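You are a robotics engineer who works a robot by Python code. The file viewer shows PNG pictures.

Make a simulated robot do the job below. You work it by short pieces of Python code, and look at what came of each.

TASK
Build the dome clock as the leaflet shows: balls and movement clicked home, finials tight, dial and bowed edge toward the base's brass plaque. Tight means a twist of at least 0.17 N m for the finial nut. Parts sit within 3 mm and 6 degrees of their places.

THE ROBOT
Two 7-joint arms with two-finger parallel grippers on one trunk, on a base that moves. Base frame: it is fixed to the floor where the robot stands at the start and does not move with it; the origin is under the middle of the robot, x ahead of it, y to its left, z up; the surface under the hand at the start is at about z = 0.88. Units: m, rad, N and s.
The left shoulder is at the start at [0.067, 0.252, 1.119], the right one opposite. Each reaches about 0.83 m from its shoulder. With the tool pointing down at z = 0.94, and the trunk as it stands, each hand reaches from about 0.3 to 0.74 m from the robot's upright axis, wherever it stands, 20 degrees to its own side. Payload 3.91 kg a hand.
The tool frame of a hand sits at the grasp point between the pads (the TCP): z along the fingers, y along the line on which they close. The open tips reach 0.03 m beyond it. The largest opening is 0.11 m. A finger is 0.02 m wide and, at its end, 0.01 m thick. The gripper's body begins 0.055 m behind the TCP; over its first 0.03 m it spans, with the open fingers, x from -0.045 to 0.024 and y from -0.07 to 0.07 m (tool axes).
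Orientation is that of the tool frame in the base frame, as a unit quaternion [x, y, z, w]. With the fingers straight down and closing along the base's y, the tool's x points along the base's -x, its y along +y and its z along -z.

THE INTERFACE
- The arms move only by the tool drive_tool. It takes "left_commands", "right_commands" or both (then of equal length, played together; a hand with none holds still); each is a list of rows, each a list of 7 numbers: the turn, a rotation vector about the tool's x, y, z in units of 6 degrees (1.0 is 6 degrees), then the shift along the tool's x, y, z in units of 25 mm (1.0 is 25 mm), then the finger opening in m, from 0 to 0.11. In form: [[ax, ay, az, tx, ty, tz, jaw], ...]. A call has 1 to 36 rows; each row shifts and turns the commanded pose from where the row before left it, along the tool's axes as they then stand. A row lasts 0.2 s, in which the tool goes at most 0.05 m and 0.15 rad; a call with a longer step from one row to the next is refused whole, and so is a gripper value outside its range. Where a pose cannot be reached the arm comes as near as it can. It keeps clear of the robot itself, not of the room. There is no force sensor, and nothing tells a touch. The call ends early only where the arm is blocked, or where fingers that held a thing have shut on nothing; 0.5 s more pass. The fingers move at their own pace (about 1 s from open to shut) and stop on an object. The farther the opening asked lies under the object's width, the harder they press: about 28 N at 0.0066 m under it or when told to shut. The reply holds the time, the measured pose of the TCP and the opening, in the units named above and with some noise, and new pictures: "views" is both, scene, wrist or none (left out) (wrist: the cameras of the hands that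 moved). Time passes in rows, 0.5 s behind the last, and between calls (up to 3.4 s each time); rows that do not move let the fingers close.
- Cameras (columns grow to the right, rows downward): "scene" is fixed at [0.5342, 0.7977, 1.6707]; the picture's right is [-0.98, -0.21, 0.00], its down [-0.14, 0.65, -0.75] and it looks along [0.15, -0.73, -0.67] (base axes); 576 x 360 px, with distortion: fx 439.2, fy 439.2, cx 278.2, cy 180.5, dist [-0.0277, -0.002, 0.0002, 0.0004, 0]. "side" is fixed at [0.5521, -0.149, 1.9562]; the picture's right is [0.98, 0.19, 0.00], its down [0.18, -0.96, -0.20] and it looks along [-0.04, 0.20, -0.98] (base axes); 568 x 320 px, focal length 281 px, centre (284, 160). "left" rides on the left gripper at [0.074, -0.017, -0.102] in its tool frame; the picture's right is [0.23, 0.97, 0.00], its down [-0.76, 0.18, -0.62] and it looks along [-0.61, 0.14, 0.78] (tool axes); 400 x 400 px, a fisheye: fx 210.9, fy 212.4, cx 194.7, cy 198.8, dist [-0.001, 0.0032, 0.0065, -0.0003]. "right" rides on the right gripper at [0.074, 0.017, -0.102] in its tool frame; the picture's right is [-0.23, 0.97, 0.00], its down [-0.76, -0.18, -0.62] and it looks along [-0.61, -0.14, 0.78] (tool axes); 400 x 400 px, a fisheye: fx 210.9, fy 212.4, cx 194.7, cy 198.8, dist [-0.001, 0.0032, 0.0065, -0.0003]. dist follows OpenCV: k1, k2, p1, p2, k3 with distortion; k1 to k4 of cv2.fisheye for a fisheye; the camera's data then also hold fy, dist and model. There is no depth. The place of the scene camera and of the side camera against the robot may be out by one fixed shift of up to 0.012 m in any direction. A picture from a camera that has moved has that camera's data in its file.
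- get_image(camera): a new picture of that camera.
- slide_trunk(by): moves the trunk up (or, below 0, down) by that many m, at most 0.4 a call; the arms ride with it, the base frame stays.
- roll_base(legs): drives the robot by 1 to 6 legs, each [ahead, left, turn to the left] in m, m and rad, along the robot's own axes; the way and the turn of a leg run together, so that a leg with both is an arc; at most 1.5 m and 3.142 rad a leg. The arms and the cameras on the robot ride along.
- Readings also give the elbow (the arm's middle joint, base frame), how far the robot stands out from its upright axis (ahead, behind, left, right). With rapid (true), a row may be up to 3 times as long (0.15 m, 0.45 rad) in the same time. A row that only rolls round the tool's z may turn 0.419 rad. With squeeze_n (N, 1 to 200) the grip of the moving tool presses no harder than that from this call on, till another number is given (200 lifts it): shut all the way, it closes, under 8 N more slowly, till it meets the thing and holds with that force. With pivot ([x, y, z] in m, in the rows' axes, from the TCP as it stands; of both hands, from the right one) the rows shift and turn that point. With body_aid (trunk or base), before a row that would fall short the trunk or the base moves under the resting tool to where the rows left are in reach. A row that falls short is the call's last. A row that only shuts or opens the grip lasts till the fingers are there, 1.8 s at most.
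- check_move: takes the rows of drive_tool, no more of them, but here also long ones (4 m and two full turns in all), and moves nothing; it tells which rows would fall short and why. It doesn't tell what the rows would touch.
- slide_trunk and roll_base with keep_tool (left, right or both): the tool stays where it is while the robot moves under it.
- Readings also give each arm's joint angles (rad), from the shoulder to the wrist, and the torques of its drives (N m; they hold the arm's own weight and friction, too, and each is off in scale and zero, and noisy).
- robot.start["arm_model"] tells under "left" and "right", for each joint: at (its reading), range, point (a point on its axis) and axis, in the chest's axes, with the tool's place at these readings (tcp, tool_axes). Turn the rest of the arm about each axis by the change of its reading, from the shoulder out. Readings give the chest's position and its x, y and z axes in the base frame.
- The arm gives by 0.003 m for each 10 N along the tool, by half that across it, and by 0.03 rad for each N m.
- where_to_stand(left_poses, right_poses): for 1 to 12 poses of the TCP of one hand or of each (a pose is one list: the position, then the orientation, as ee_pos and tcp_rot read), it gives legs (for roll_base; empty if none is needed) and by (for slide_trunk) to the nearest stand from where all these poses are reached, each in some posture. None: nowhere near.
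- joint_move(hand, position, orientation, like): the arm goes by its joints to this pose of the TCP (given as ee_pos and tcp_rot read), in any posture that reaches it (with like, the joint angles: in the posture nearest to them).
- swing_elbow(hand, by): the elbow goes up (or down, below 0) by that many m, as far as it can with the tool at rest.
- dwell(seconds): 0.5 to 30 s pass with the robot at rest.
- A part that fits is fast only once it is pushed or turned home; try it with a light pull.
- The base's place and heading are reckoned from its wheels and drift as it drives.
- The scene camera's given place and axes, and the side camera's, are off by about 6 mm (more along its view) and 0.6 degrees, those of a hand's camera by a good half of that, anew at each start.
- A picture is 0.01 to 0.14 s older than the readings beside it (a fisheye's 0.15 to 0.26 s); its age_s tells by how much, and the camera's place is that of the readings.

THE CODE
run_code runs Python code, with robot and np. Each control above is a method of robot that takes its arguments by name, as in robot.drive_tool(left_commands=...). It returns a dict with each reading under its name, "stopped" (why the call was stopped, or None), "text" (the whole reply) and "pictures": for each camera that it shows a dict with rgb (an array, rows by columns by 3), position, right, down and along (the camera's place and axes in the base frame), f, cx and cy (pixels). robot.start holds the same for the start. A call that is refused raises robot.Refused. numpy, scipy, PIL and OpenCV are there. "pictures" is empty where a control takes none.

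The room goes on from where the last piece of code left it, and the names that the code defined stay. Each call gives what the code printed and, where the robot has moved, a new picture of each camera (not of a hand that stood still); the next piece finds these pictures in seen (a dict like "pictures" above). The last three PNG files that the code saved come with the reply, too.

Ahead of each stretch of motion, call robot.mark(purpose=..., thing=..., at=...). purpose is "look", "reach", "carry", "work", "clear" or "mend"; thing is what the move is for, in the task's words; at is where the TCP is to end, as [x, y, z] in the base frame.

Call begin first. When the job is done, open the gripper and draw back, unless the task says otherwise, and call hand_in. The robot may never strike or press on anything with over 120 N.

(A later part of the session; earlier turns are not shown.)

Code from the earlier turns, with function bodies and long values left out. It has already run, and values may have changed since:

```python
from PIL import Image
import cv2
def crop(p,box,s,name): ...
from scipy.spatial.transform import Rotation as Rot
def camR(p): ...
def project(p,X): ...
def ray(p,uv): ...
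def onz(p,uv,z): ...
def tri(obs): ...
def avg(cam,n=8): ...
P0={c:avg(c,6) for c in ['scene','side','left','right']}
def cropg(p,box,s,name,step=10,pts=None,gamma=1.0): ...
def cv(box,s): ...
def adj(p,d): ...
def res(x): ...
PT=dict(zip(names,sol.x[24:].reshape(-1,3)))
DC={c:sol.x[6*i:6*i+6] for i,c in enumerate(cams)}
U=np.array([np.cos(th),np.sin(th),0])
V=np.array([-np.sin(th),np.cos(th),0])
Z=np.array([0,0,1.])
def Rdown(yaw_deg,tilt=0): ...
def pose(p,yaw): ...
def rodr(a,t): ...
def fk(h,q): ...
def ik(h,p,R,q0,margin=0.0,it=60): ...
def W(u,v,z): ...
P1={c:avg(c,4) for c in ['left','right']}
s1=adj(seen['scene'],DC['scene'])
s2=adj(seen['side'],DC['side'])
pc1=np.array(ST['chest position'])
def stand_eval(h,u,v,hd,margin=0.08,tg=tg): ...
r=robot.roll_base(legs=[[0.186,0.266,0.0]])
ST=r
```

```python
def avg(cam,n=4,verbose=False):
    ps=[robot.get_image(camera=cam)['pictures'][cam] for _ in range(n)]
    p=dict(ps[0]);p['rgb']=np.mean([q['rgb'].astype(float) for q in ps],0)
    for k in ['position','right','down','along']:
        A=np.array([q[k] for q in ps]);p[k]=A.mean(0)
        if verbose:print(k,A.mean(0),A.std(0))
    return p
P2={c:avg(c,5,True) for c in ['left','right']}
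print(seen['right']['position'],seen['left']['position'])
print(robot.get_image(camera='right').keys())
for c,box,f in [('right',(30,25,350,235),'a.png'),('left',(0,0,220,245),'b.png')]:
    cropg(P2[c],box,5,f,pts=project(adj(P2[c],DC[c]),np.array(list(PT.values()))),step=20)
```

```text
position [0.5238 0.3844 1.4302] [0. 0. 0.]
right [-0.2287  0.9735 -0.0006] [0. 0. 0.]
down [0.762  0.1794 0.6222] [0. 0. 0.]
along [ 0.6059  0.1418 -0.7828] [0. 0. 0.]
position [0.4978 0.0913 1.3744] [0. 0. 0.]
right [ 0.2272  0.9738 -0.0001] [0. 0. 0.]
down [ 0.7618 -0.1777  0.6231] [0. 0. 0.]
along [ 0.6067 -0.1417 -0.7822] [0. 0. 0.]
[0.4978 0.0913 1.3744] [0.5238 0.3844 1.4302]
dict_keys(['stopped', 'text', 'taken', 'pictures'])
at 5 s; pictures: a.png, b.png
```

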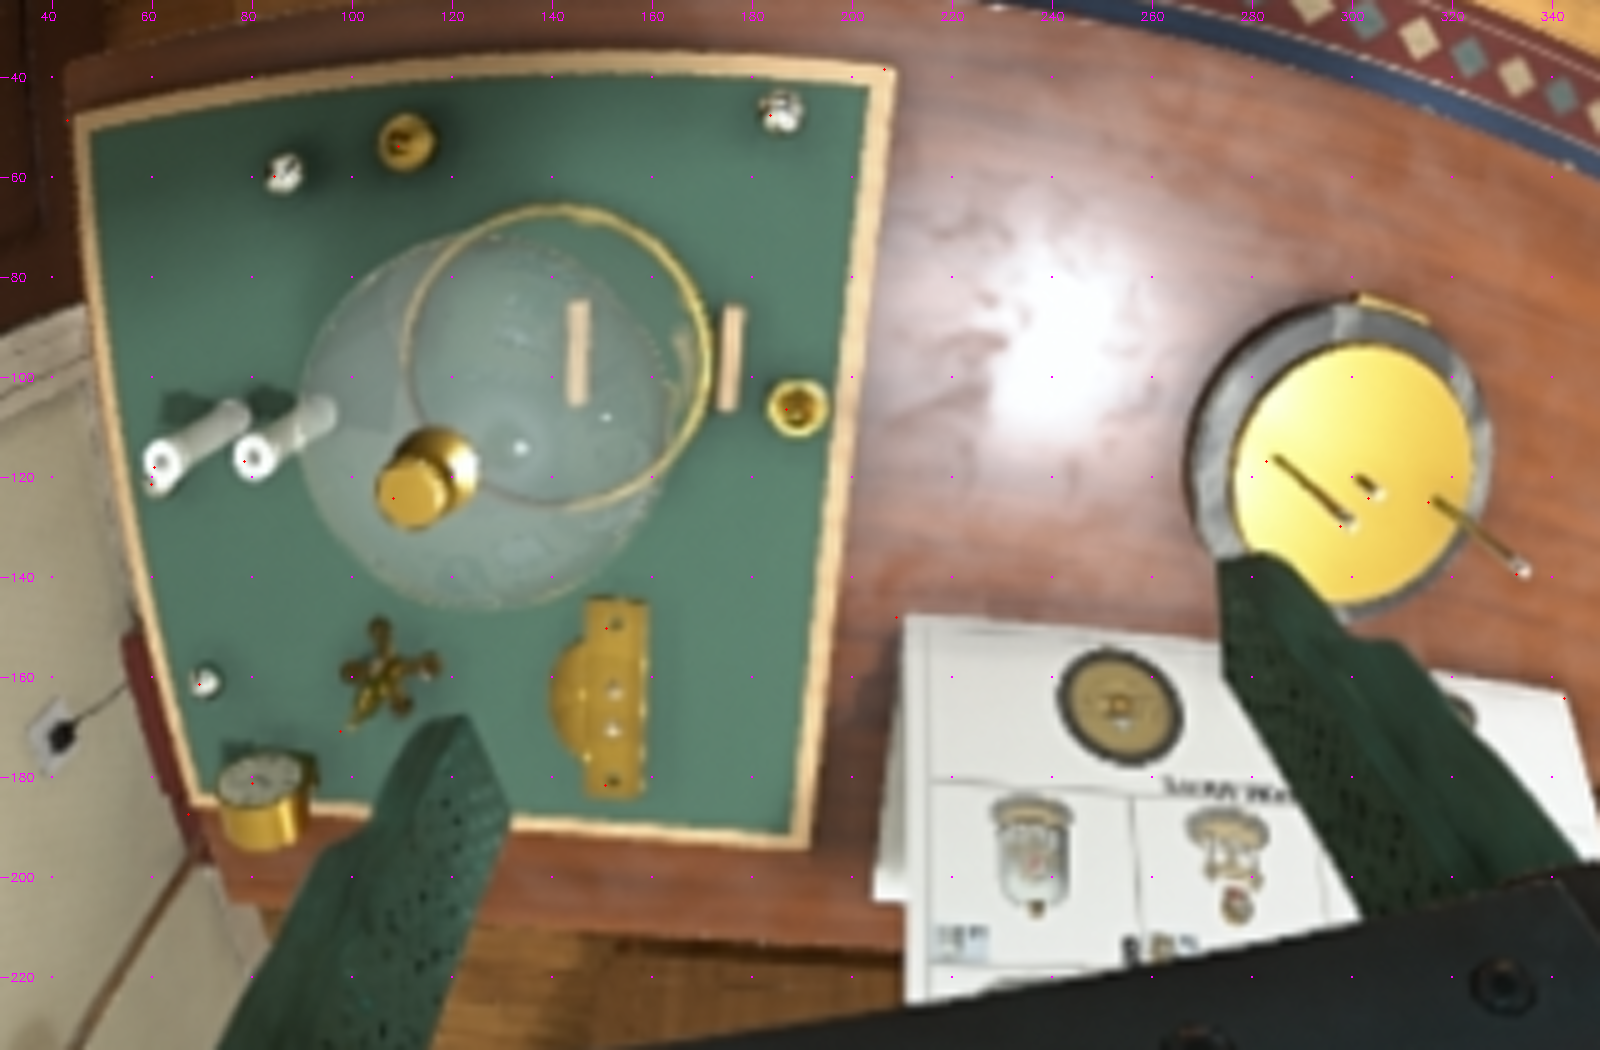

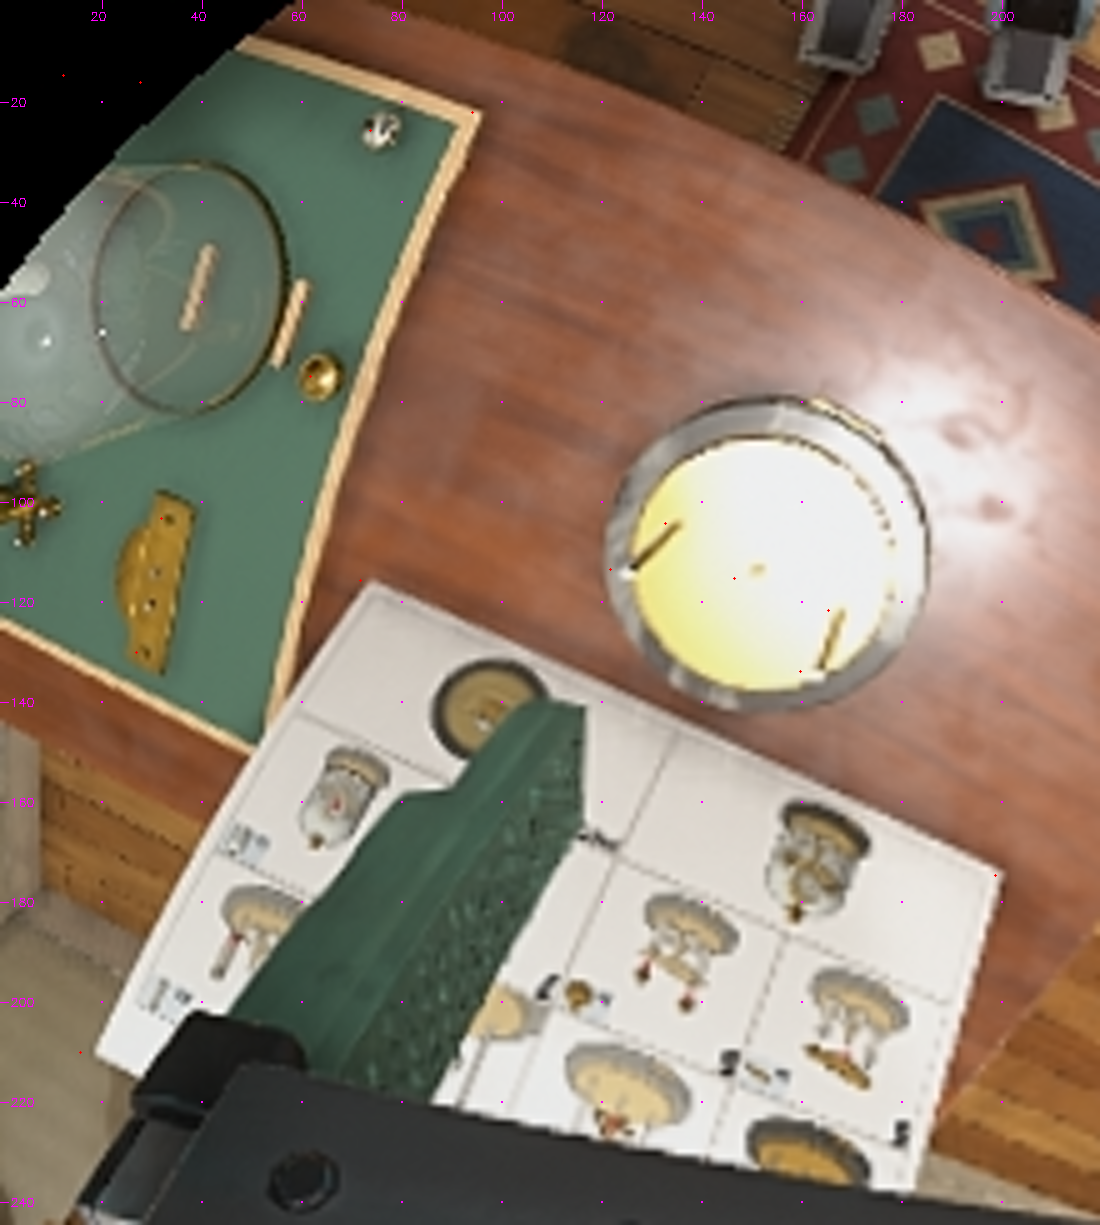

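```python
from scipy.spatial.transform import Slerp
from scipy.ndimage import gaussian_filter1d
SH=np.array([-0.001,0.005,0.0])
def meas(r,h): return np.array(r[h+'_ee_pos']),Rot.from_quat(r[h+'_tcp_rot'])
CMD={h:list(meas(ST,h))+[0.11] for h in ['left','right']}
def path(h,wps,vmax=0.04,wmax=0.12,n=None,blend=0.02,start=None):
    # wps: list of (pos,Rot,jaw); smooth path, eased
    s0=start or CMD[h]
    Ps=[np.array(s0[0])]+[np.array(w[0],float) for w in wps];Rs=[s0[1]]+[w[1] for w in wps];Js=[s0[2]]+[w[2] for w in wps]
    L=[max(np.linalg.norm(Ps[i+1]-Ps[i])/vmax,(Rs[i+1]*Rs[i].inv()).magnitude()/wmax,1e-3) for i in range(len(wps))]
    s=np.r_[0,np.cumsum(L)];N=600;ss=np.linspace(0,s[-1],N)
    P=np.stack([np.interp(ss,s,[p[k] for p in Ps]) for k in range(3)],1)
    if len(wps)>1 and blend>0:
        sg=min(blend/vmax/s[-1]*N,N/5)
        E=np.r_[2*P[0]-P[:0:-1],P,2*P[-1]-P[-2::-1]]
        P=gaussian_filter1d(E,sg,axis=0)[N-1:2*N-1]
    if n is None: n=int(np.ceil(s[-1]+ (1.4 if s[-1]>2 else 0.3)))
    w=np.ones(n)
    if n>=4: w[0]=w[-1]=0.45;w[1]=w[-2]=0.85
    t=np.minimum(np.cumsum(w)/w.sum()*s[-1],s[-1])
    sl=Slerp(s,Rot.concatenate(Rs))
    return [(np.array([np.interp(x,ss,P[:,k]) for k in range(3)]),sl(x),float(np.interp(x,s,Js))) for x in t]
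def rows(h,poses,start=None):
    p,R=(start or CMD[h])[:2];out=[]
    for q,Q,j in poses:
        out.append([float(x) for x in np.r_[(R.inv()*Q).as_rotvec()/np.radians(6),R.inv().apply(q-p)/0.025,min(0.11,max(0,j))]]);p,R=q,Q
    return out
def check(**kw):
    r=robot.check_move(**{h+'_commands':rows(h,ps) for h,ps in kw.items()});print(r['text']);return r
LOG=[]
def uvz(p): p=np.asarray(p);return np.stack([p@U,p@V,p@Z],-1)
def drive(opts={},quiet=False,**kw):
    global ST
    r=robot.drive_tool(**{h+'_commands':rows(h,ps) for h,ps in kw.items()},**opts);ST=r
    for h,ps in kw.items():
        CMD[h]=list(ps[-1]);p,R=meas(r,h)
        if not quiet or r['stopped']: print(h,'t',r['t'],'stop',r['stopped'],'uvz',uvz(p),'err mm',np.round(uvz(p-CMD[h][0])*1e3,1),'deg',np.round(np.degrees(uvz((R*CMD[h][1].inv()).as_rotvec())),2),'jaw',r[h+'_gripper_width'],'\n  q',r[h+'_joint angles'],'tau',r[h+'_joint torques'],'elbow',uvz(r[h+'_elbow']),'chest',r['chest position'])
    LOG.append(({k:v for k,v in r.items() if k!='pictures'},{h:list(c) for h,c in CMD.items()}))
    return r
def RT(yaw): return Rdown(-19+yaw)
c0=W(.547,.512,0)+SH
d=-np.cos(np.radians(25))*V+np.sin(np.radians(25))*U;pt=np.radians(17)
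zl=np.cos(pt)*d-np.sin(pt)*Z;xl=-(np.cos(pt)*Z+np.sin(pt)*d)
RL=Rot.from_matrix(np.stack([xl,np.cross(zl,xl),zl],1));pL=c0-0.15*d+1.0*Z
Rm=Slerp([0,1],Rot.concatenate([CMD['left'][1],RL]))(0.7)
pl=path('left',[(pL-0.03*d+0.12*Z,Rm,0.11),(pL,RL,0.11)],wmax=0.14)
sp=W(.714,.031,0)+SH
pr=path('right',[(sp+1.19*Z,RT(8),0.05),(sp+1.06*Z,RT(8),0.04)],n=len(pl),blend=0.03)
print(len(pl));rc=check(left=pl,right=pr);print(rc.keys())
def sim(h,poses):
    Rc=np.array(ST['chest axes']).T;pc=np.array(ST['chest position']);q=np.array(ST[h+'_joint angles']);out=[]
    for p,R,j in poses:
        q,e=ik(h,Rc.T@(p-pc),Rc.T@R.as_matrix(),q);pts=fk(h,q)[2]@Rc.T+pc;out.append((q,e,pts))
    return out
for h,ps in [('left',pl),('right',pr)]:
    for (q,e,pts),p in list(zip(sim(h,ps),ps))[::3]:print(h,np.round(q,2),round(e,4),np.round(uvz(p[0]),3),np.round(uvz(pts[3]),3),np.round(uvz(pts[5]),3))
```

```text
15
left hand would fall short: row 9, 10, 11, 12, 13, 14, 15 (row 9: joint 7 at its end (1 is at the shoulder); short by 0.011 m and 0.052 rad; another posture of the arm reaches the last pose; with body_aid the robot looks for a place from which the rows are in reach)
dict_keys(['stopped', 'text', 'left hand would fall short', 'pictures'])
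left [ 2.27  0.52 -1.3   1.62 -1.14  1.97 -1.94] 0.0 [0.436 0.579 1.319] [0.242 0.783 1.366] [0.428 0.582 1.509]
left [ 2.07  0.77 -1.22  1.89 -1.33  1.67 -2.24] 0.0 [0.446 0.61  1.257] [0.199 0.842 1.302] [0.393 0.643 1.436]
left [ 1.79  1.02 -1.16  2.03 -1.42  1.29 -2.7 ] 0.0001 [0.457 0.644 1.191] [0.134 0.879 1.234] [0.371 0.716 1.344]
left [ 1.33  1.15 -0.92  2.09 -1.51  0.97 -3.  ] 0.0426 [0.468 0.675 1.124] [0.075 0.887 1.171] [0.347 0.763 1.248]
left [ 2.2   0.95 -2.47  1.77 -2.86 -0.64 -1.98] 0.0 [0.477 0.661 1.038] [0.141 0.872 1.286] [0.389 0.812 1.112]
right [ 2.13  0.75 -1.23  1.86  1.97 -2.01  1.26] 0.0 [0.526 0.245 1.268] [ 0.5   -0.028  1.318] [0.526 0.245 1.458]
right [ 2.08  0.92 -1.28  1.8   1.86 -2.01  1.04] 0.0 [0.584 0.18  1.244] [ 0.483 -0.078  1.296] [0.584 0.18  1.434]
right [ 2.03  1.02 -1.32  1.64  1.72 -1.99  0.79] 0.0 [0.645 0.11  1.218] [ 0.468 -0.107  1.278] [0.645 0.11  1.408]
right [ 1.98  1.06 -1.35  1.42  1.6  -1.93  0.56] 0.0 [0.701 0.047 1.186] [ 0.463 -0.116  1.266] [0.701 0.047 1.376]
right [ 1.84  1.11 -1.4   1.45  1.55 -1.75  0.53] 0.0 [0.711 0.035 1.102] [ 0.456 -0.129  1.237] [0.711 0.035 1.292]
at 5 s; pictures: scene, side
```

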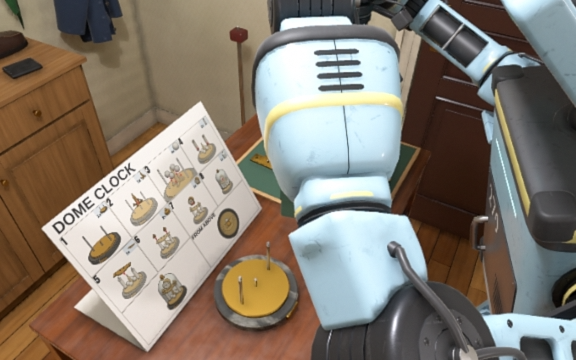

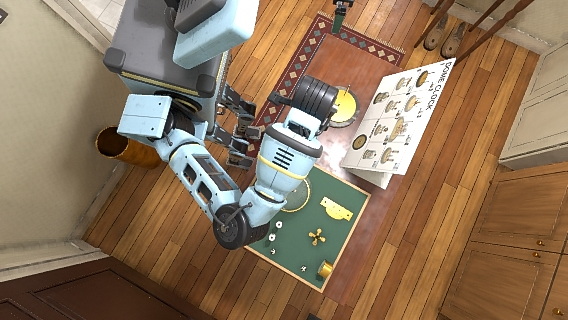

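```python
def lpose(az,pt,roll,dist,z):
    d=-np.cos(np.radians(az))*V+np.sin(np.radians(az))*U;pt=np.radians(pt)
    zl=np.cos(pt)*d-np.sin(pt)*Z;xl=-(np.cos(pt)*Z+np.sin(pt)*d)
    return c0-dist*d+z*Z,Rot.from_matrix(np.stack([xl,np.cross(zl,xl),zl],1))*Rot.from_euler('z',roll,degrees=True),d
for az,pt_,roll in [(20,20,-60),(15,20,-90),(25,15,-180)]:
    pL,RL,d=lpose(az,pt_,roll,0.15,0.98)
    Rm=Slerp([0,1],Rot.concatenate([CMD['left'][1],RL]))(0.7)
    pl=path('left',[(pL-0.03*d+0.12*Z,Rm,0.11),(pL,RL,0.11)],wmax=0.14)
    print(az,roll,len(pl),'cam',uvz(pL+RL.apply([.074,-.017,-.102])));check(left=pl)
    for (q,e,pts),p in list(zip(sim('left',pl),pl))[::-4]:print(np.round(q,2),round(e,4),np.round(uvz(p[0]),3),np.round(uvz(pts[3]),3),np.round(uvz(pts[5]),3))
```

```text
20 -60 12 cam [0.3895 0.7298 0.994 ]
left hand would fall short: row 10, 11, 12 (row 10: joint 7 at its end (1 is at the shoulder); short by 0.018 m and 0.052 rad; another posture of the arm reaches the last pose; with body_aid the robot looks for a place from which the rows are in reach)
[ 0.58  0.34  0.04  1.61 -1.64  1.67 -3.  ] 0.076 [0.493 0.657 0.98 ] [0.117 0.71  0.943] [0.391 0.822 1.028]
[ 1.47  1.02 -1.13  1.72 -1.07  1.15 -2.92] 0.0001 [0.483 0.681 1.096] [0.123 0.878 1.174] [0.421 0.812 1.218]
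[ 1.96  0.82 -1.22  1.82 -1.24  1.6  -2.2 ] 0.0 [0.457 0.625 1.224] [0.191 0.852 1.273] [0.419 0.688 1.4  ]
15 -90 12 cam [0.4108 0.7291 1.0309]
every row is in reach
[ 1.    0.72 -0.74  1.34 -0.99  1.32 -3.  ] 0.0001 [0.506 0.661 0.98 ] [0.151 0.816 1.05 ] [0.459 0.834 1.045]
[ 1.53  0.93 -1.16  1.55 -1.    1.3  -2.66] 0.0001 [0.497 0.685 1.097] [0.155 0.867 1.176] [0.458 0.824 1.22 ]
[ 1.97  0.78 -1.25  1.72 -1.17  1.65 -2.11] 0.0 [0.463 0.627 1.225] [0.203 0.845 1.275] [0.443 0.696 1.4  ]
25 -180 16 cam [0.4629 0.7315 1.0779]
every row is in reach
[ 1.2   0.99 -1.3   1.58 -0.47  0.85 -1.68] 0.0 [0.481 0.652 0.98 ] [0.111 0.865 1.115] [0.403 0.819 1.029]
[ 1.51  1.   -1.33  1.58 -0.71  1.19 -1.6 ] 0.0 [0.471 0.673 1.07 ] [0.132 0.875 1.174] [0.438 0.835 1.163]
[ 1.82  0.88 -1.33  1.62 -0.91  1.52 -1.61] 0.0 [0.459 0.649 1.165] [0.176 0.863 1.237] [0.463 0.773 1.31 ]
[ 2.09  0.67 -1.33  1.62 -1.02  1.81 -1.7 ] 0.0 [0.445 0.608 1.255] [0.224 0.823 1.31 ] [0.46  0.667 1.435]
at 5 s; pictures: scene, side
```

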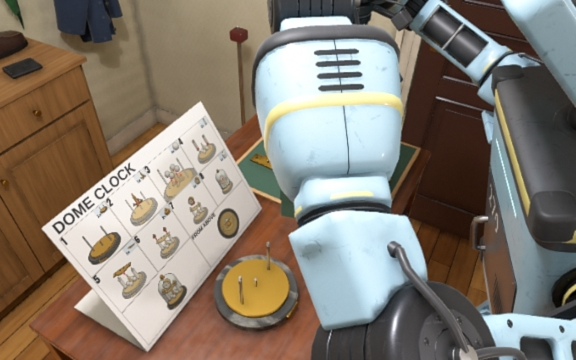

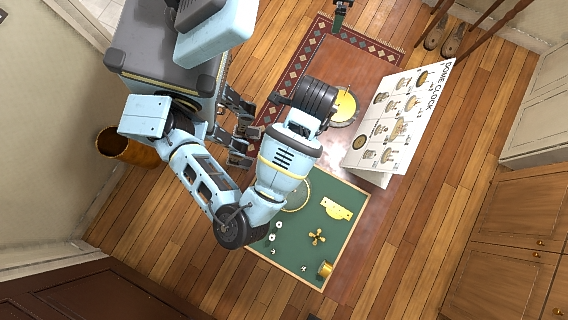

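```python
for az,pt_,roll in [(22,12,-100),(22,12,-110),(22,8,-105)]:
    pL,RL,d=lpose(az,pt_,roll,0.15,0.975)
    Rm=Slerp([0,1],Rot.concatenate([CMD['left'][1],RL]))(0.7)
    pl=path('left',[(pL-0.03*d+0.12*Z,Rm,0.11),(pL,RL,0.11)],wmax=0.14)
    print(az,roll,len(pl),'cam',uvz(pL+RL.apply([.074,-.017,-.102])));check(left=pl)
    for (q,e,pts),p in list(zip(sim('left',pl),pl))[::-6]:print(np.round(q,2),round(e,4),np.round(uvz(p[0]),3),np.round(uvz(pts[3]),3),np.round(uvz(pts[5]),3))
    cor=np.array([[x,y,z] for x in(-.045,.024) for y in(-.07,.07) for z in(-.055,-.085)]+[[x,y,.03] for x in(-.01,.01) for y in (-.068,.068)])
    print('lowest',(pL+RL.apply(cor))[:,2].min())
```

```text
22 -100 12 cam [0.3883 0.7161 1.0252]
every row is in reach
[ 1.    0.87 -0.97  1.47 -0.65  1.04 -3.  ] 0.0 [0.488 0.655 0.975] [0.115 0.842 1.07 ] [0.419 0.828 1.015]
[ 1.72  0.96 -1.2   1.77 -1.1   1.36 -2.22] 0.0001 [0.465 0.653 1.16 ] [0.15  0.873 1.218] [0.427 0.768 1.306]
lowest 0.9015605746179801
22 -110 12 cam [0.395  0.7162 1.0366]
every row is in reach
[ 1.05  0.9  -1.07  1.47 -0.58  1.01 -2.87] 0.0 [0.488 0.655 0.975] [0.118 0.848 1.081] [0.419 0.828 1.015]
[ 1.73  0.95 -1.21  1.75 -1.07  1.38 -2.15] 0.0 [0.465 0.652 1.161] [0.155 0.872 1.22 ] [0.432 0.769 1.307]
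lowest 0.902914437842969
22 -105 12 cam [0.3901 0.7194 1.0244]
every row is in reach
[ 1.    0.87 -1.01  1.44 -0.54  1.05 -3.  ] 0.0001 [0.488 0.655 0.975] [0.117 0.841 1.069] [0.418 0.83  1.002]
[ 1.71  0.96 -1.19  1.76 -1.07  1.36 -2.2 ] 0.0001 [0.465 0.652 1.162] [0.151 0.873 1.217] [0.428 0.771 1.305]
lowest 0.903218070438538
at 5 s; pictures: scene, side
```

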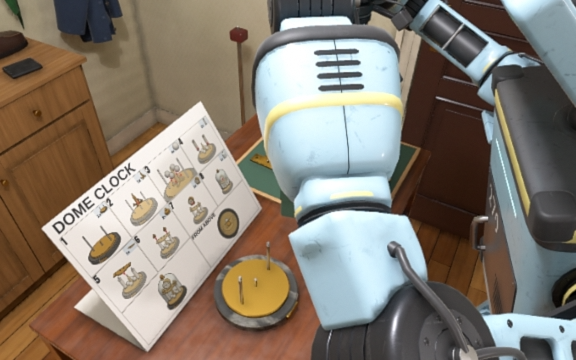

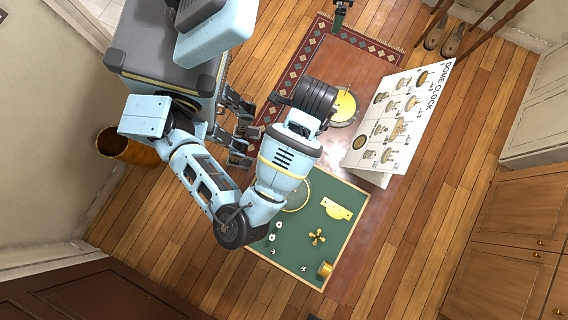

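```python
pL,RL,d=lpose(20,12,-112,0.15,0.98)
Rm=Slerp([0,1],Rot.concatenate([CMD['left'][1],RL]))(0.7)
pl=path('left',[(pL-0.03*d+0.12*Z,Rm,0.11),(pL,RL,0.11)],wmax=0.14,n=14)
pr=path('right',[(sp+1.19*Z,RT(8),0.05),(sp+1.05*Z,RT(8),0.04)],n=14,blend=0.03)
rc=check(left=pl,right=pr)
if 'every row' in rc['text']:
    robot.mark(purpose='reach',thing='pendulum spider',at=list(map(float,pr[-1][0])))
    r=drive(left=pl,right=pr)
VW={}
def snap(name,cams=('right','left'),n=3):
    VW[name]={c:avg(c,n) for c in cams};VW[name]['st']={k:v for k,v in ST.items() if k!='pictures'};VW[name]['cmd']={h:list(c) for h,c in CMD.items()}
    return VW[name]
v=snap('s3')
for h in ['left','right']:
    p,R=meas(ST,h);print(h,R.inv().apply(v[h]['position']-p),CMD[h][1].inv().apply(v[h]['position']-CMD[h][0]),R.inv().apply(camR(v[h]).T))
cropg(v['right'],(0,0,400,250),4,'a.png',step=20);cropg(v['left'],(0,0,400,260),4,'b.png',step=20);
```

```text
every row is in reach
left t 8.4 stop None uvz [0.4948 0.6588 0.9798] err mm [ 1.7  1.4 -0.2] deg [ 0.09 -0.   -0.12] jaw 0.1101 
  q [1.185, 0.895, -1.23, 1.419, -0.473, 1.031, -2.902] tau [16.09, 4.63, 7.05, 1.96, 0.99, 0.28, 0.07] elbow [0.1319 0.8519 1.0997] chest [0.1958, 0.2677, 1.2345]
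right t 8.4 stop None uvz [0.7131 0.0354 1.0498] err mm [ 1.7 -0.  -0.2] deg [0.11 0.03 0.22] jaw 0.04 
  q [1.984, 1.122, -1.763, 1.459, 1.646, -1.531, 0.518] tau [17.06, -2.61, 8.68, -0.55, -0.05, 0.12, 0.0] elbow [ 0.4523 -0.1322  1.2492] chest [0.1958, 0.2677, 1.2345]
left [ 0.0746 -0.0176 -0.1004] [ 0.0725 -0.0182 -0.1011] [[ 0.2272  0.9738 -0.001 ]
 [-0.7608  0.1769 -0.6243]
 [-0.6079  0.1425  0.7811]]
right [ 0.074   0.0184 -0.1025] [ 0.0724  0.0177 -0.1024] [[-0.2241  0.9745  0.0005]
 [-0.7626 -0.1751 -0.6226]
 [-0.6066 -0.1398  0.7826]]
at 8 s; pictures: scene, right, left, side, a.png, b.png
```

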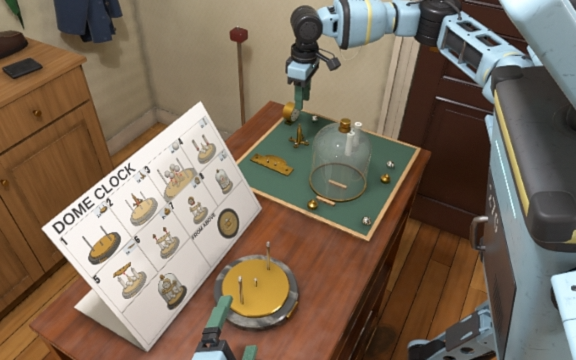

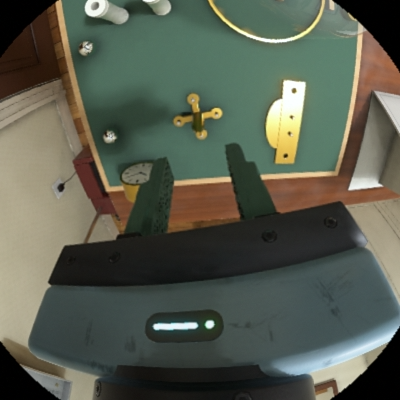

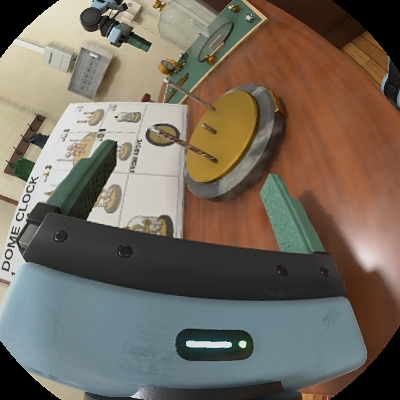

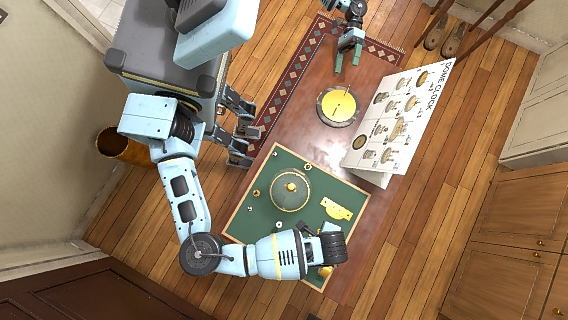

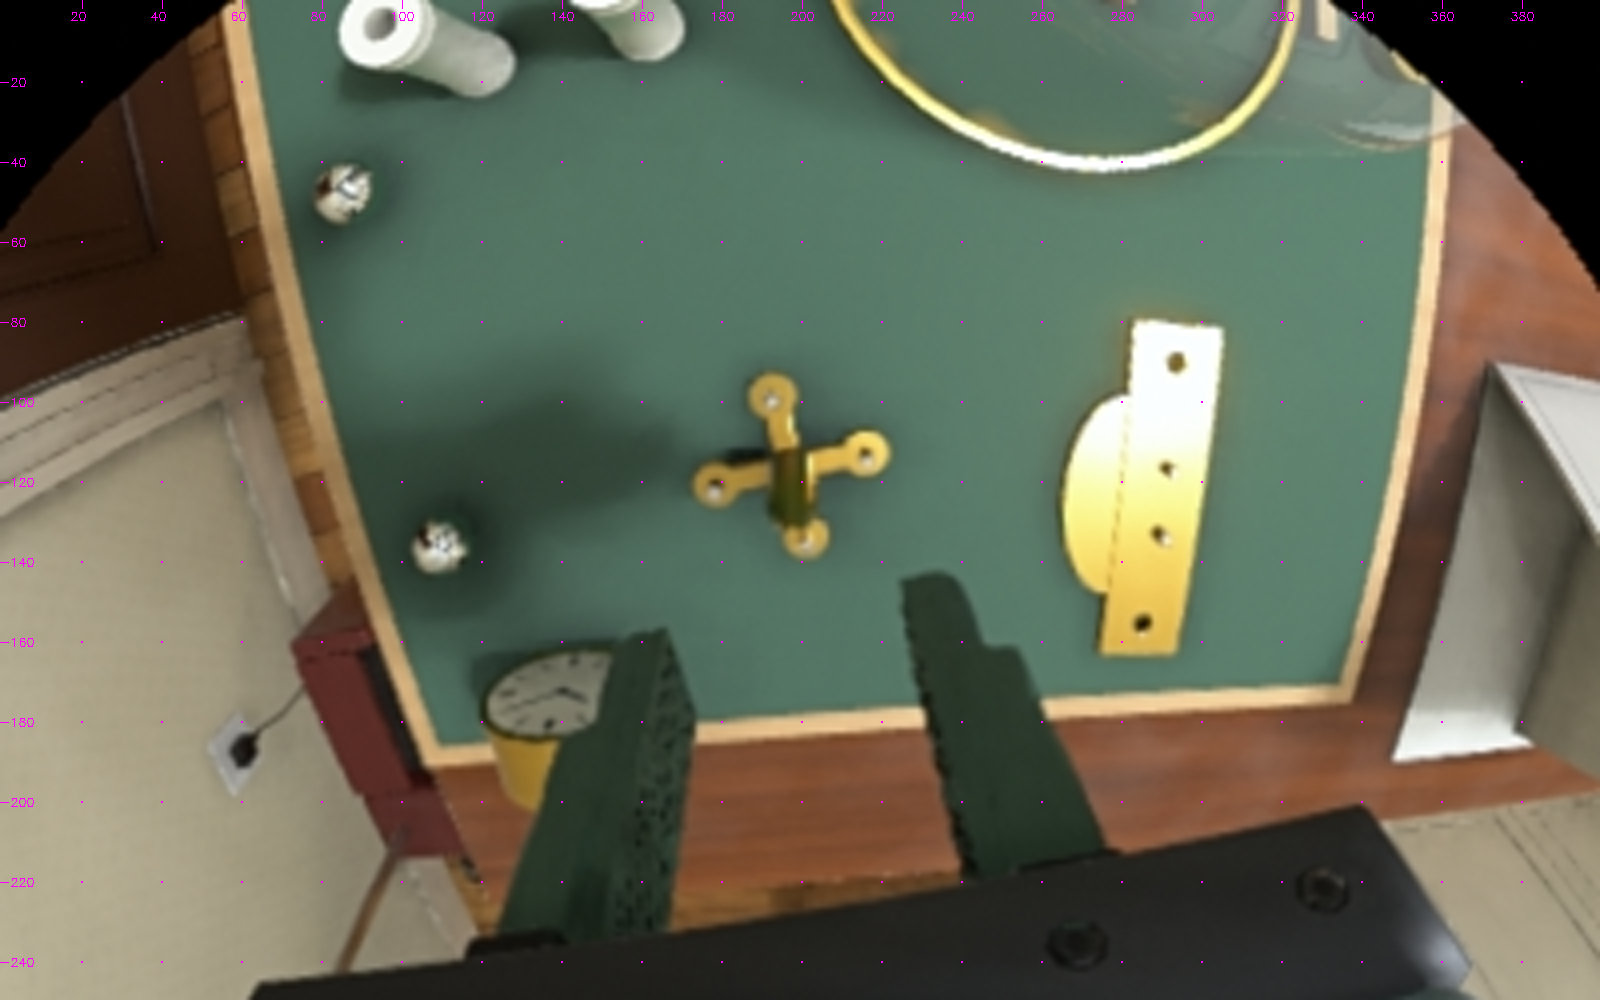

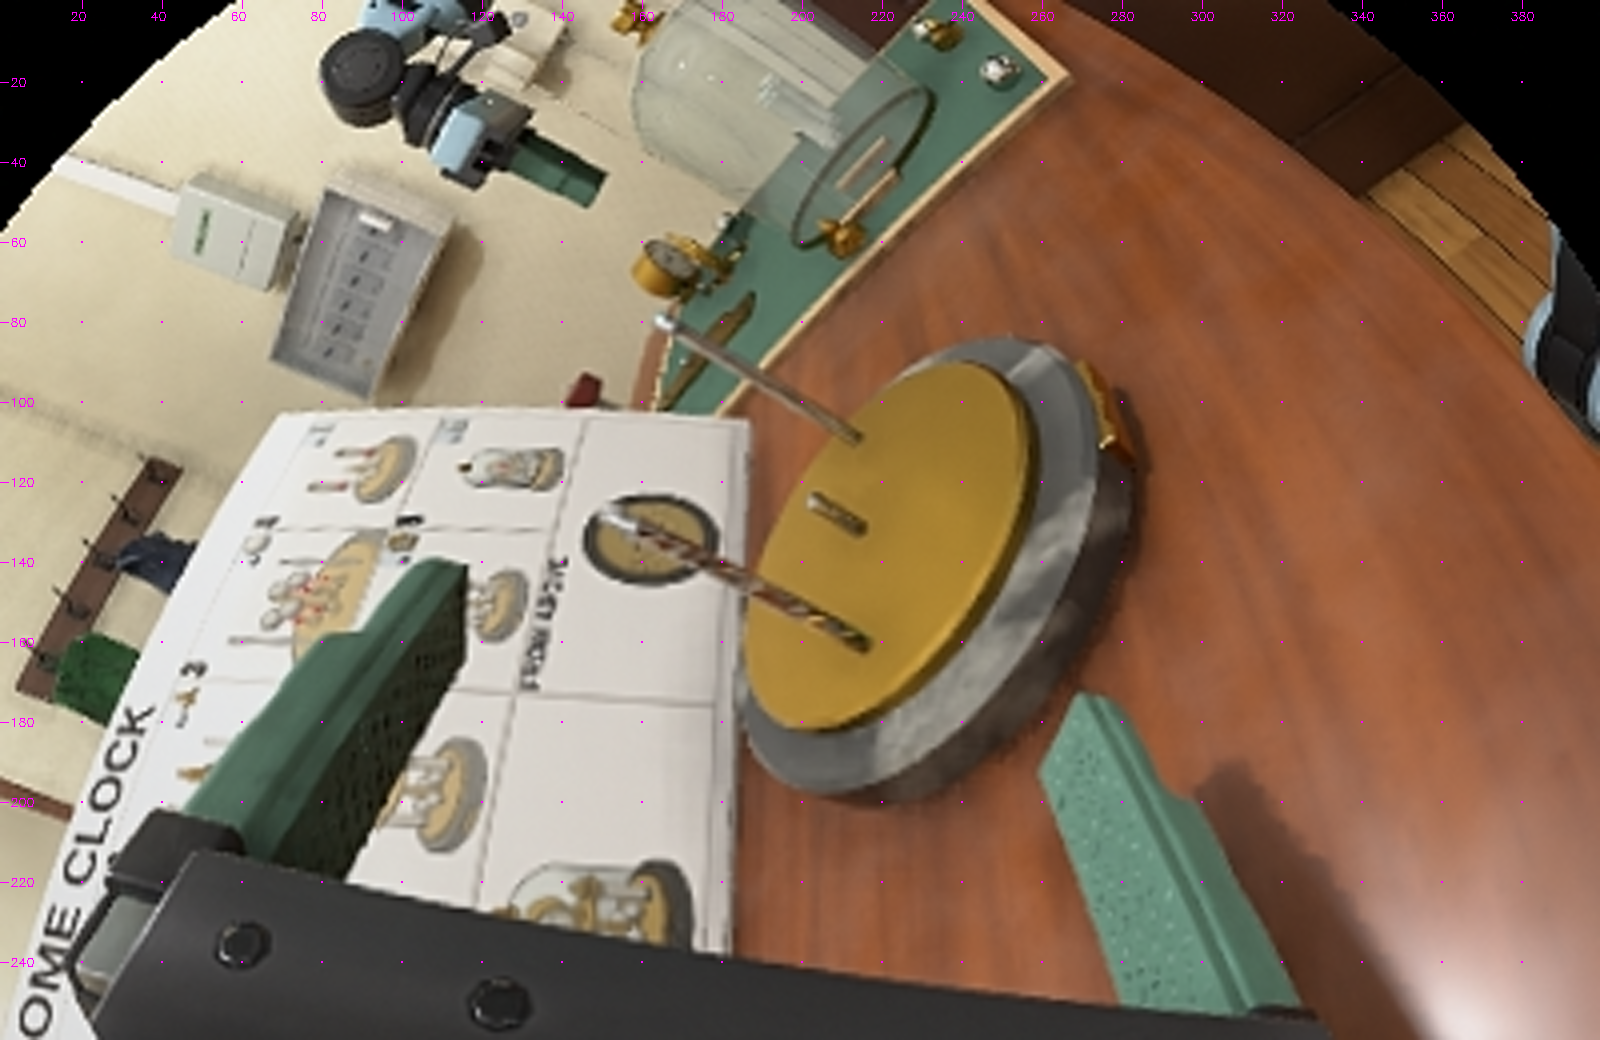

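```python
def sample(p,X,shape):
    uv=project(p,X.reshape(-1,3)).astype(np.float32).reshape(*shape,2)
    return cv2.remap(p['rgb'].astype(np.float32),uv[...,0],uv[...,1],cv2.INTER_CUBIC)
def planeview(p,c,e1,e2,w,h,s,lab=(0,0),step=10,pts=None,gamma=1.0,name=None):
    # plane through c; e1 to the right, e2 up; half sizes w,h in mm; s px per mm
    a=(np.arange(int(2*w*s))+.5)/s-w;b=h-(np.arange(int(2*h*s))+.5)/s
    A,B=np.meshgrid(a,b);X=c+A[...,None]*1e-3*e1+B[...,None]*1e-3*e2
    im=(255*(np.clip(sample(p,X,A.shape),0,255)/255)**gamma).astype(np.uint8)
    if step:
        xs=np.arange(np.ceil((lab[0]-w)/step)*step,lab[0]+w,step);ys=np.arange(np.ceil((lab[1]-h)/step)*step,lab[1]+h,step)
        for x in xs:
            Xp=int(round((x-lab[0]+w)*s));cv2.putText(im,'%d'%x,(Xp-12,12),0,0.4,(255,0,255),1)
            for y in ys:
                Yp=int(round((h-(y-lab[1]))*s));im[max(Yp-1,0):Yp+1,max(Xp-1,0):Xp+1]=(255,0,255)
        for y in ys: cv2.putText(im,'%d'%y,(0,int((h-(y-lab[1]))*s)+4),0,0.4,(255,0,255),1)
    if pts is not None:
        n=np.cross(e1,e2);D=np.atleast_2d(pts)-p['position'];t=((c-p['position'])@n)/(D@n);Q=p['position']+D*t[:,None]-c
        for q in Q: cv2.circle(im,(int(round((q@e1*1e3+w)*s-.5)),int(round((h-q@e2*1e3)*s-.5))),1,(0,255,255),-1)
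    if name:Image.fromarray(im).save(name)
    return im
def top(p,c,w,h,s,**k): # right=+u, up=+v
    return planeview(p,c,U,V,w,h,s,lab=(c@U*1e3,c@V*1e3),**k)
def elev(p,c,w,h,s,**k):
    d=c-p['position'];d[2]=0;d/=np.linalg.norm(d)
    return planeview(p,c,np.cross(d,Z),Z,w,h,s,lab=(0,c[2]*1e3),**k)
def faceaxes(p,c):
    d=c-p['position'];d/=np.linalg.norm(d);e1=np.cross(d,Z);e1/=np.linalg.norm(e1);return e1,np.cross(e1,d)
def face(p,c,w,h,s,**k): return planeview(p,c,*faceaxes(p,c),w,h,s,**k)
def hs(ims,name):
    H=max(i.shape[0] for i in ims)
    Image.fromarray(np.hstack([np.pad(i,((0,H-i.shape[0]),(0,4),(0,0))) for i in ims])).save(name)
v=VW['s3']
hs([cropg(v['right'],(165,85,230,145),12,None),cropg(v['right'],(258,74,312,168),10,None)],'a.png')
cropg(v['left'],(140,70,290,205),9,'b.png')
hs([cropg(P2['right'],(90,140,165,190),10,None),cropg(P2['right'],(275,100,345,150),10,None)],'c.png')
```

```text
at 8 s; pictures: a.png, b.png, c.png
```

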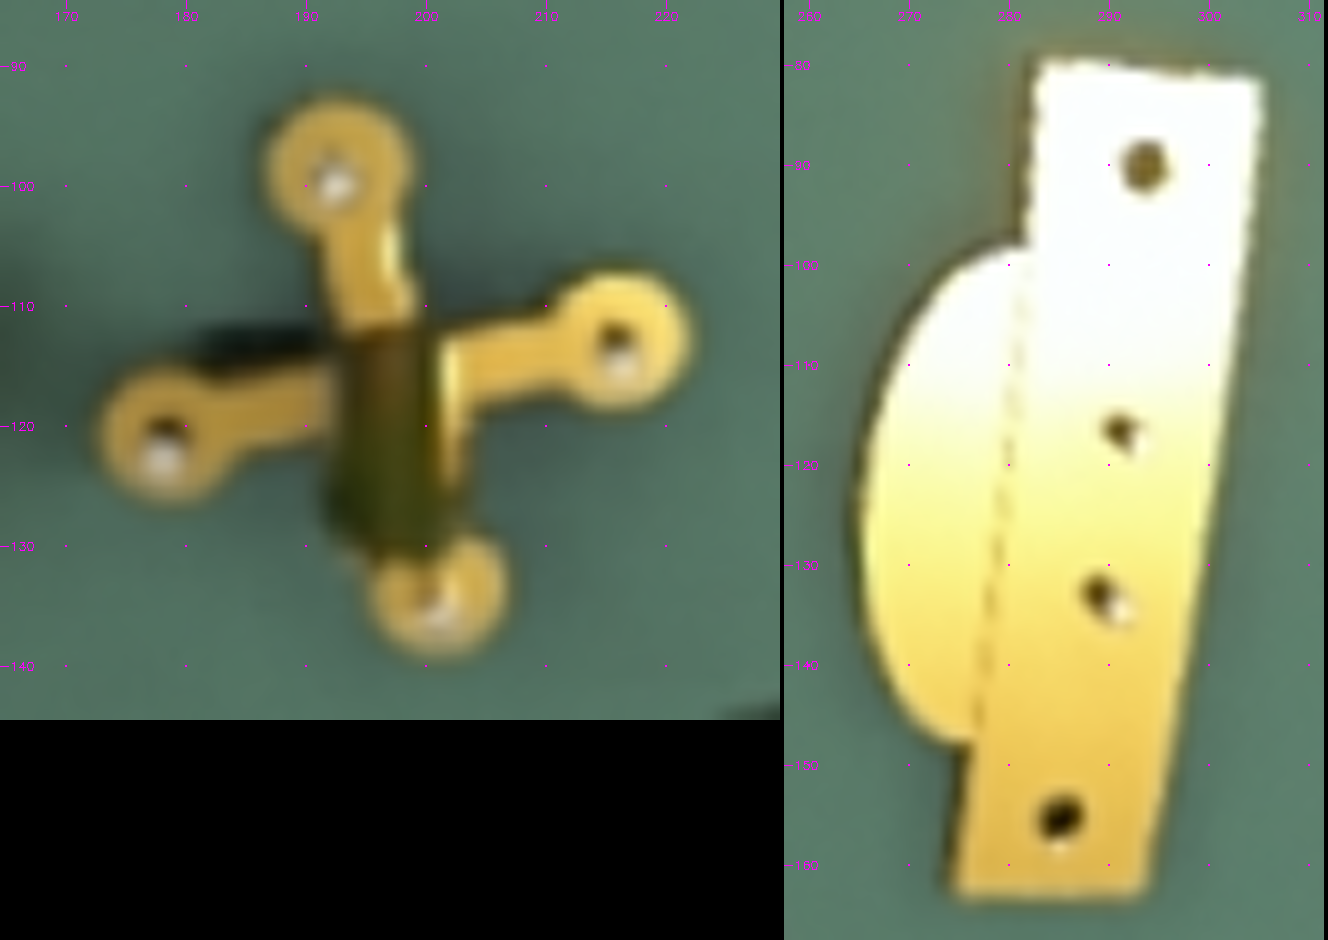

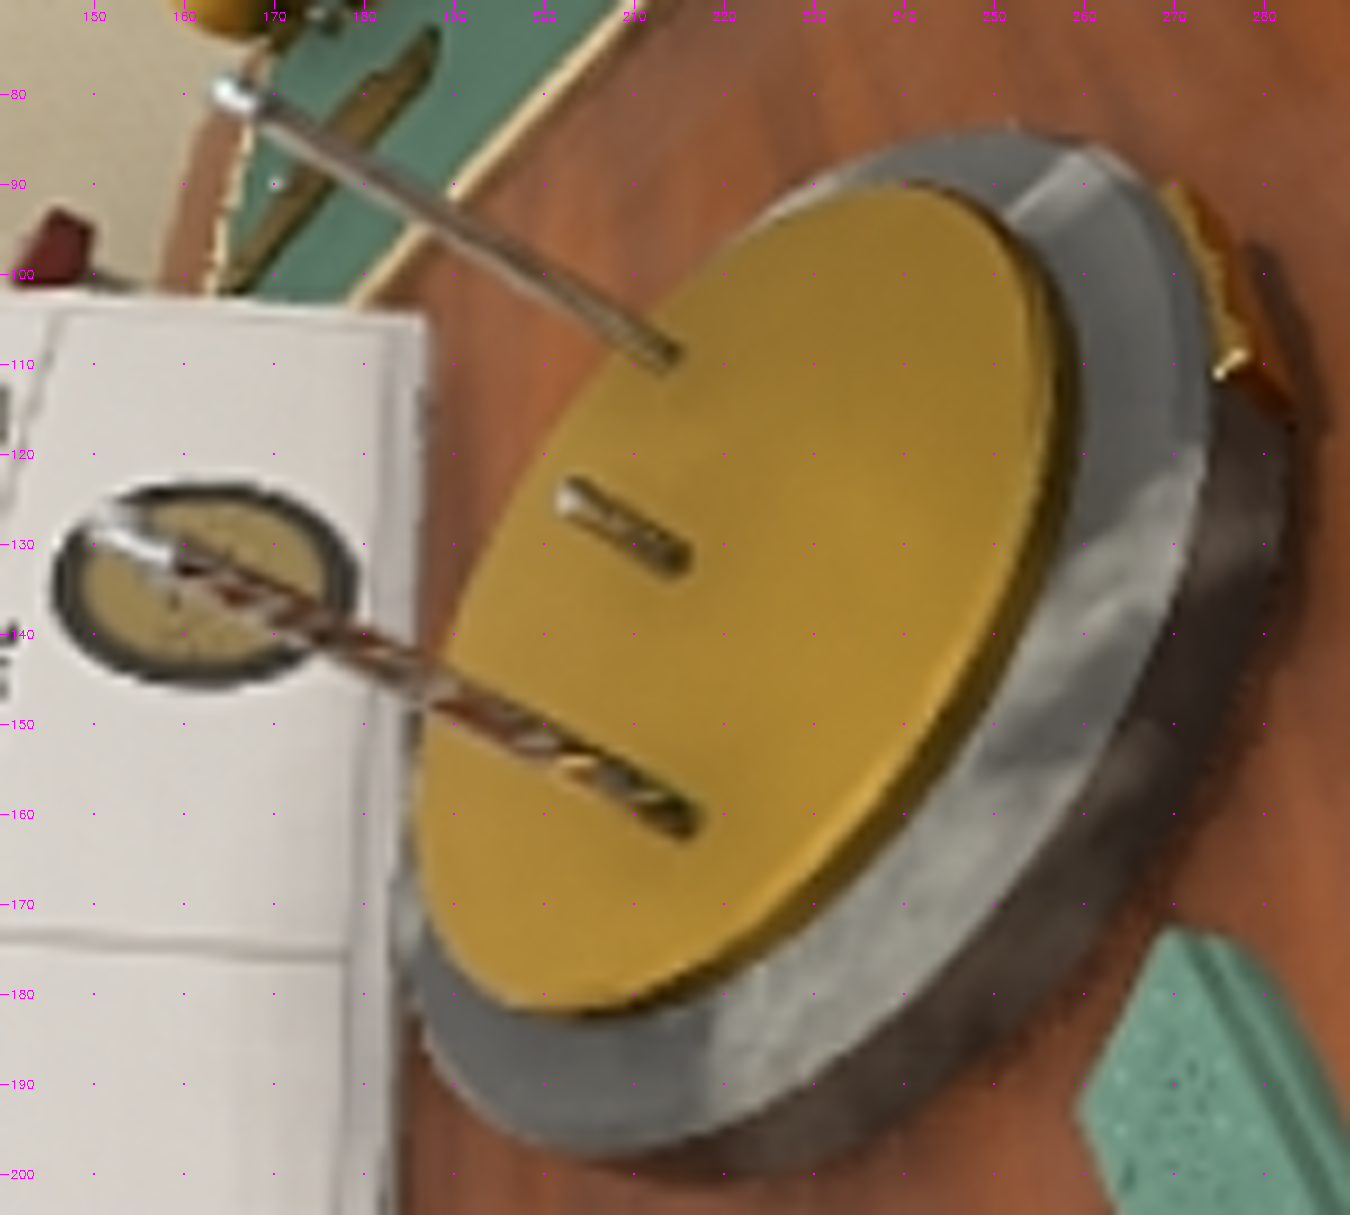

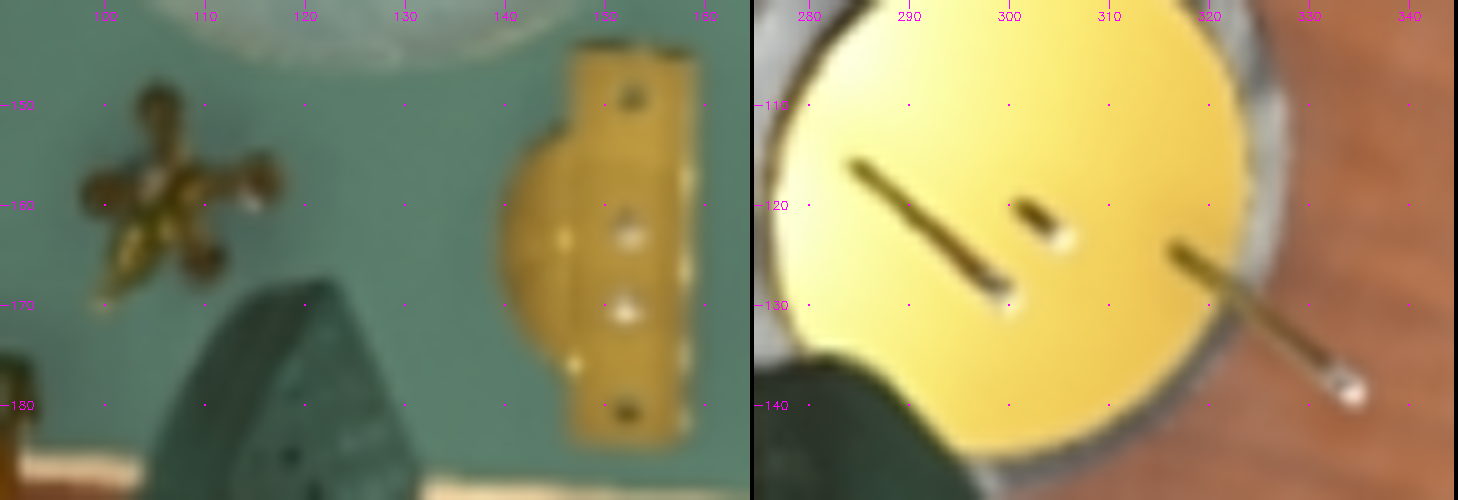

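```python
def ortho(M):
    u,s,vt=np.linalg.svd(M);return u@vt
MOUNT={'right':(np.array([0.0742,0.0173,-0.1024]),ortho(np.array([[-.2272,.9738,0],[-.7614,-.1777,-.6234],[-.6071,-.1417,.7819]]).T)),
       'left':(np.array([0.0742,-0.0173,-0.1024]),ortho(np.array([[.2272,.9738,0],[-.7614,.1777,-.6234],[-.6071,.1417,.7819]]).T))}
def toolcam(h,p,he=np.zeros(6)):
    q=dict(p);t,R=MOUNT[h];q['position']=t+he[:3];q['right'],q['down'],q['along']=(R@Rot.from_rotvec(he[3:]).as_matrix()).T;return q
def toolpose(h,p):
    t,R=MOUNT[h];Rt=ortho(camR(p))@R.T;return p['position']-Rt@t,Rot.from_matrix(Rt)
def fcorn(w): return np.array([[x,y*w/2,z] for y in(-1,1) for x in(.01,-.01) for z in(.03,.02,.01,0,-.01,-.02)])
c1=cropg(P0['right'],(70,125,345,245),5,None,pts=project(toolcam('right',P0['right']),fcorn(.11)),gamma=0.6)
c2=cropg(v['right'],(110,130,290,240),7,None,pts=project(toolcam('right',P0['right']),fcorn(.04)),gamma=0.6)
Image.fromarray(c2).save('b.png');Image.fromarray(c1).save('a.png')
hs([cropg(P2['right'],(100,155,145,215),14,None,gamma=0.6),cropg(P2['right'],(265,128,310,188),14,None,gamma=0.6)],'c.png')
for h in ['left','right']:
    p,R=toolpose(h,v[h]);print(uvz(p-CMD[h][0]),uvz(p-meas(ST,h)[0]),(R*CMD[h][1].inv()).as_rotvec(),(R*meas(ST,h)[1].inv()).as_rotvec())
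    for P in [P0,P1,P2]: p,R=toolpose(h,P[h]);print('  ',p,R.as_quat())
```

```text
[ 0.0021 -0.0005 -0.0003] [ 0.0004 -0.0019 -0.0001] [ 0.0029 -0.0007 -0.0017] [ 0.0015 -0.0001  0.0004]
   [0.4123 0.1319 1.2285] [0.0003 1.     0.0005 0.0003]
   [0.4136 0.1318 1.3267] [-0.      1.     -0.0008 -0.0012]
   [0.5978 0.4017 1.3277] [-0.0007  1.     -0.0005 -0.0007]
[ 0.0016  0.0013 -0.0001] [-0.0001  0.0013  0.0001] [0.002 0.001 0.007] [0.     0.0012 0.0032]
   [ 0.3861 -0.1955  1.1732] [0.0006 1.     0.0004 0.    ]
   [ 0.3875 -0.1945  1.271 ] [ 0.0011  1.      0.0007 -0.0017]
   [0.5719 0.074  1.272 ] [-0.      1.     -0.     -0.0002]
at 8 s; pictures: b.png, a.png, c.png
```

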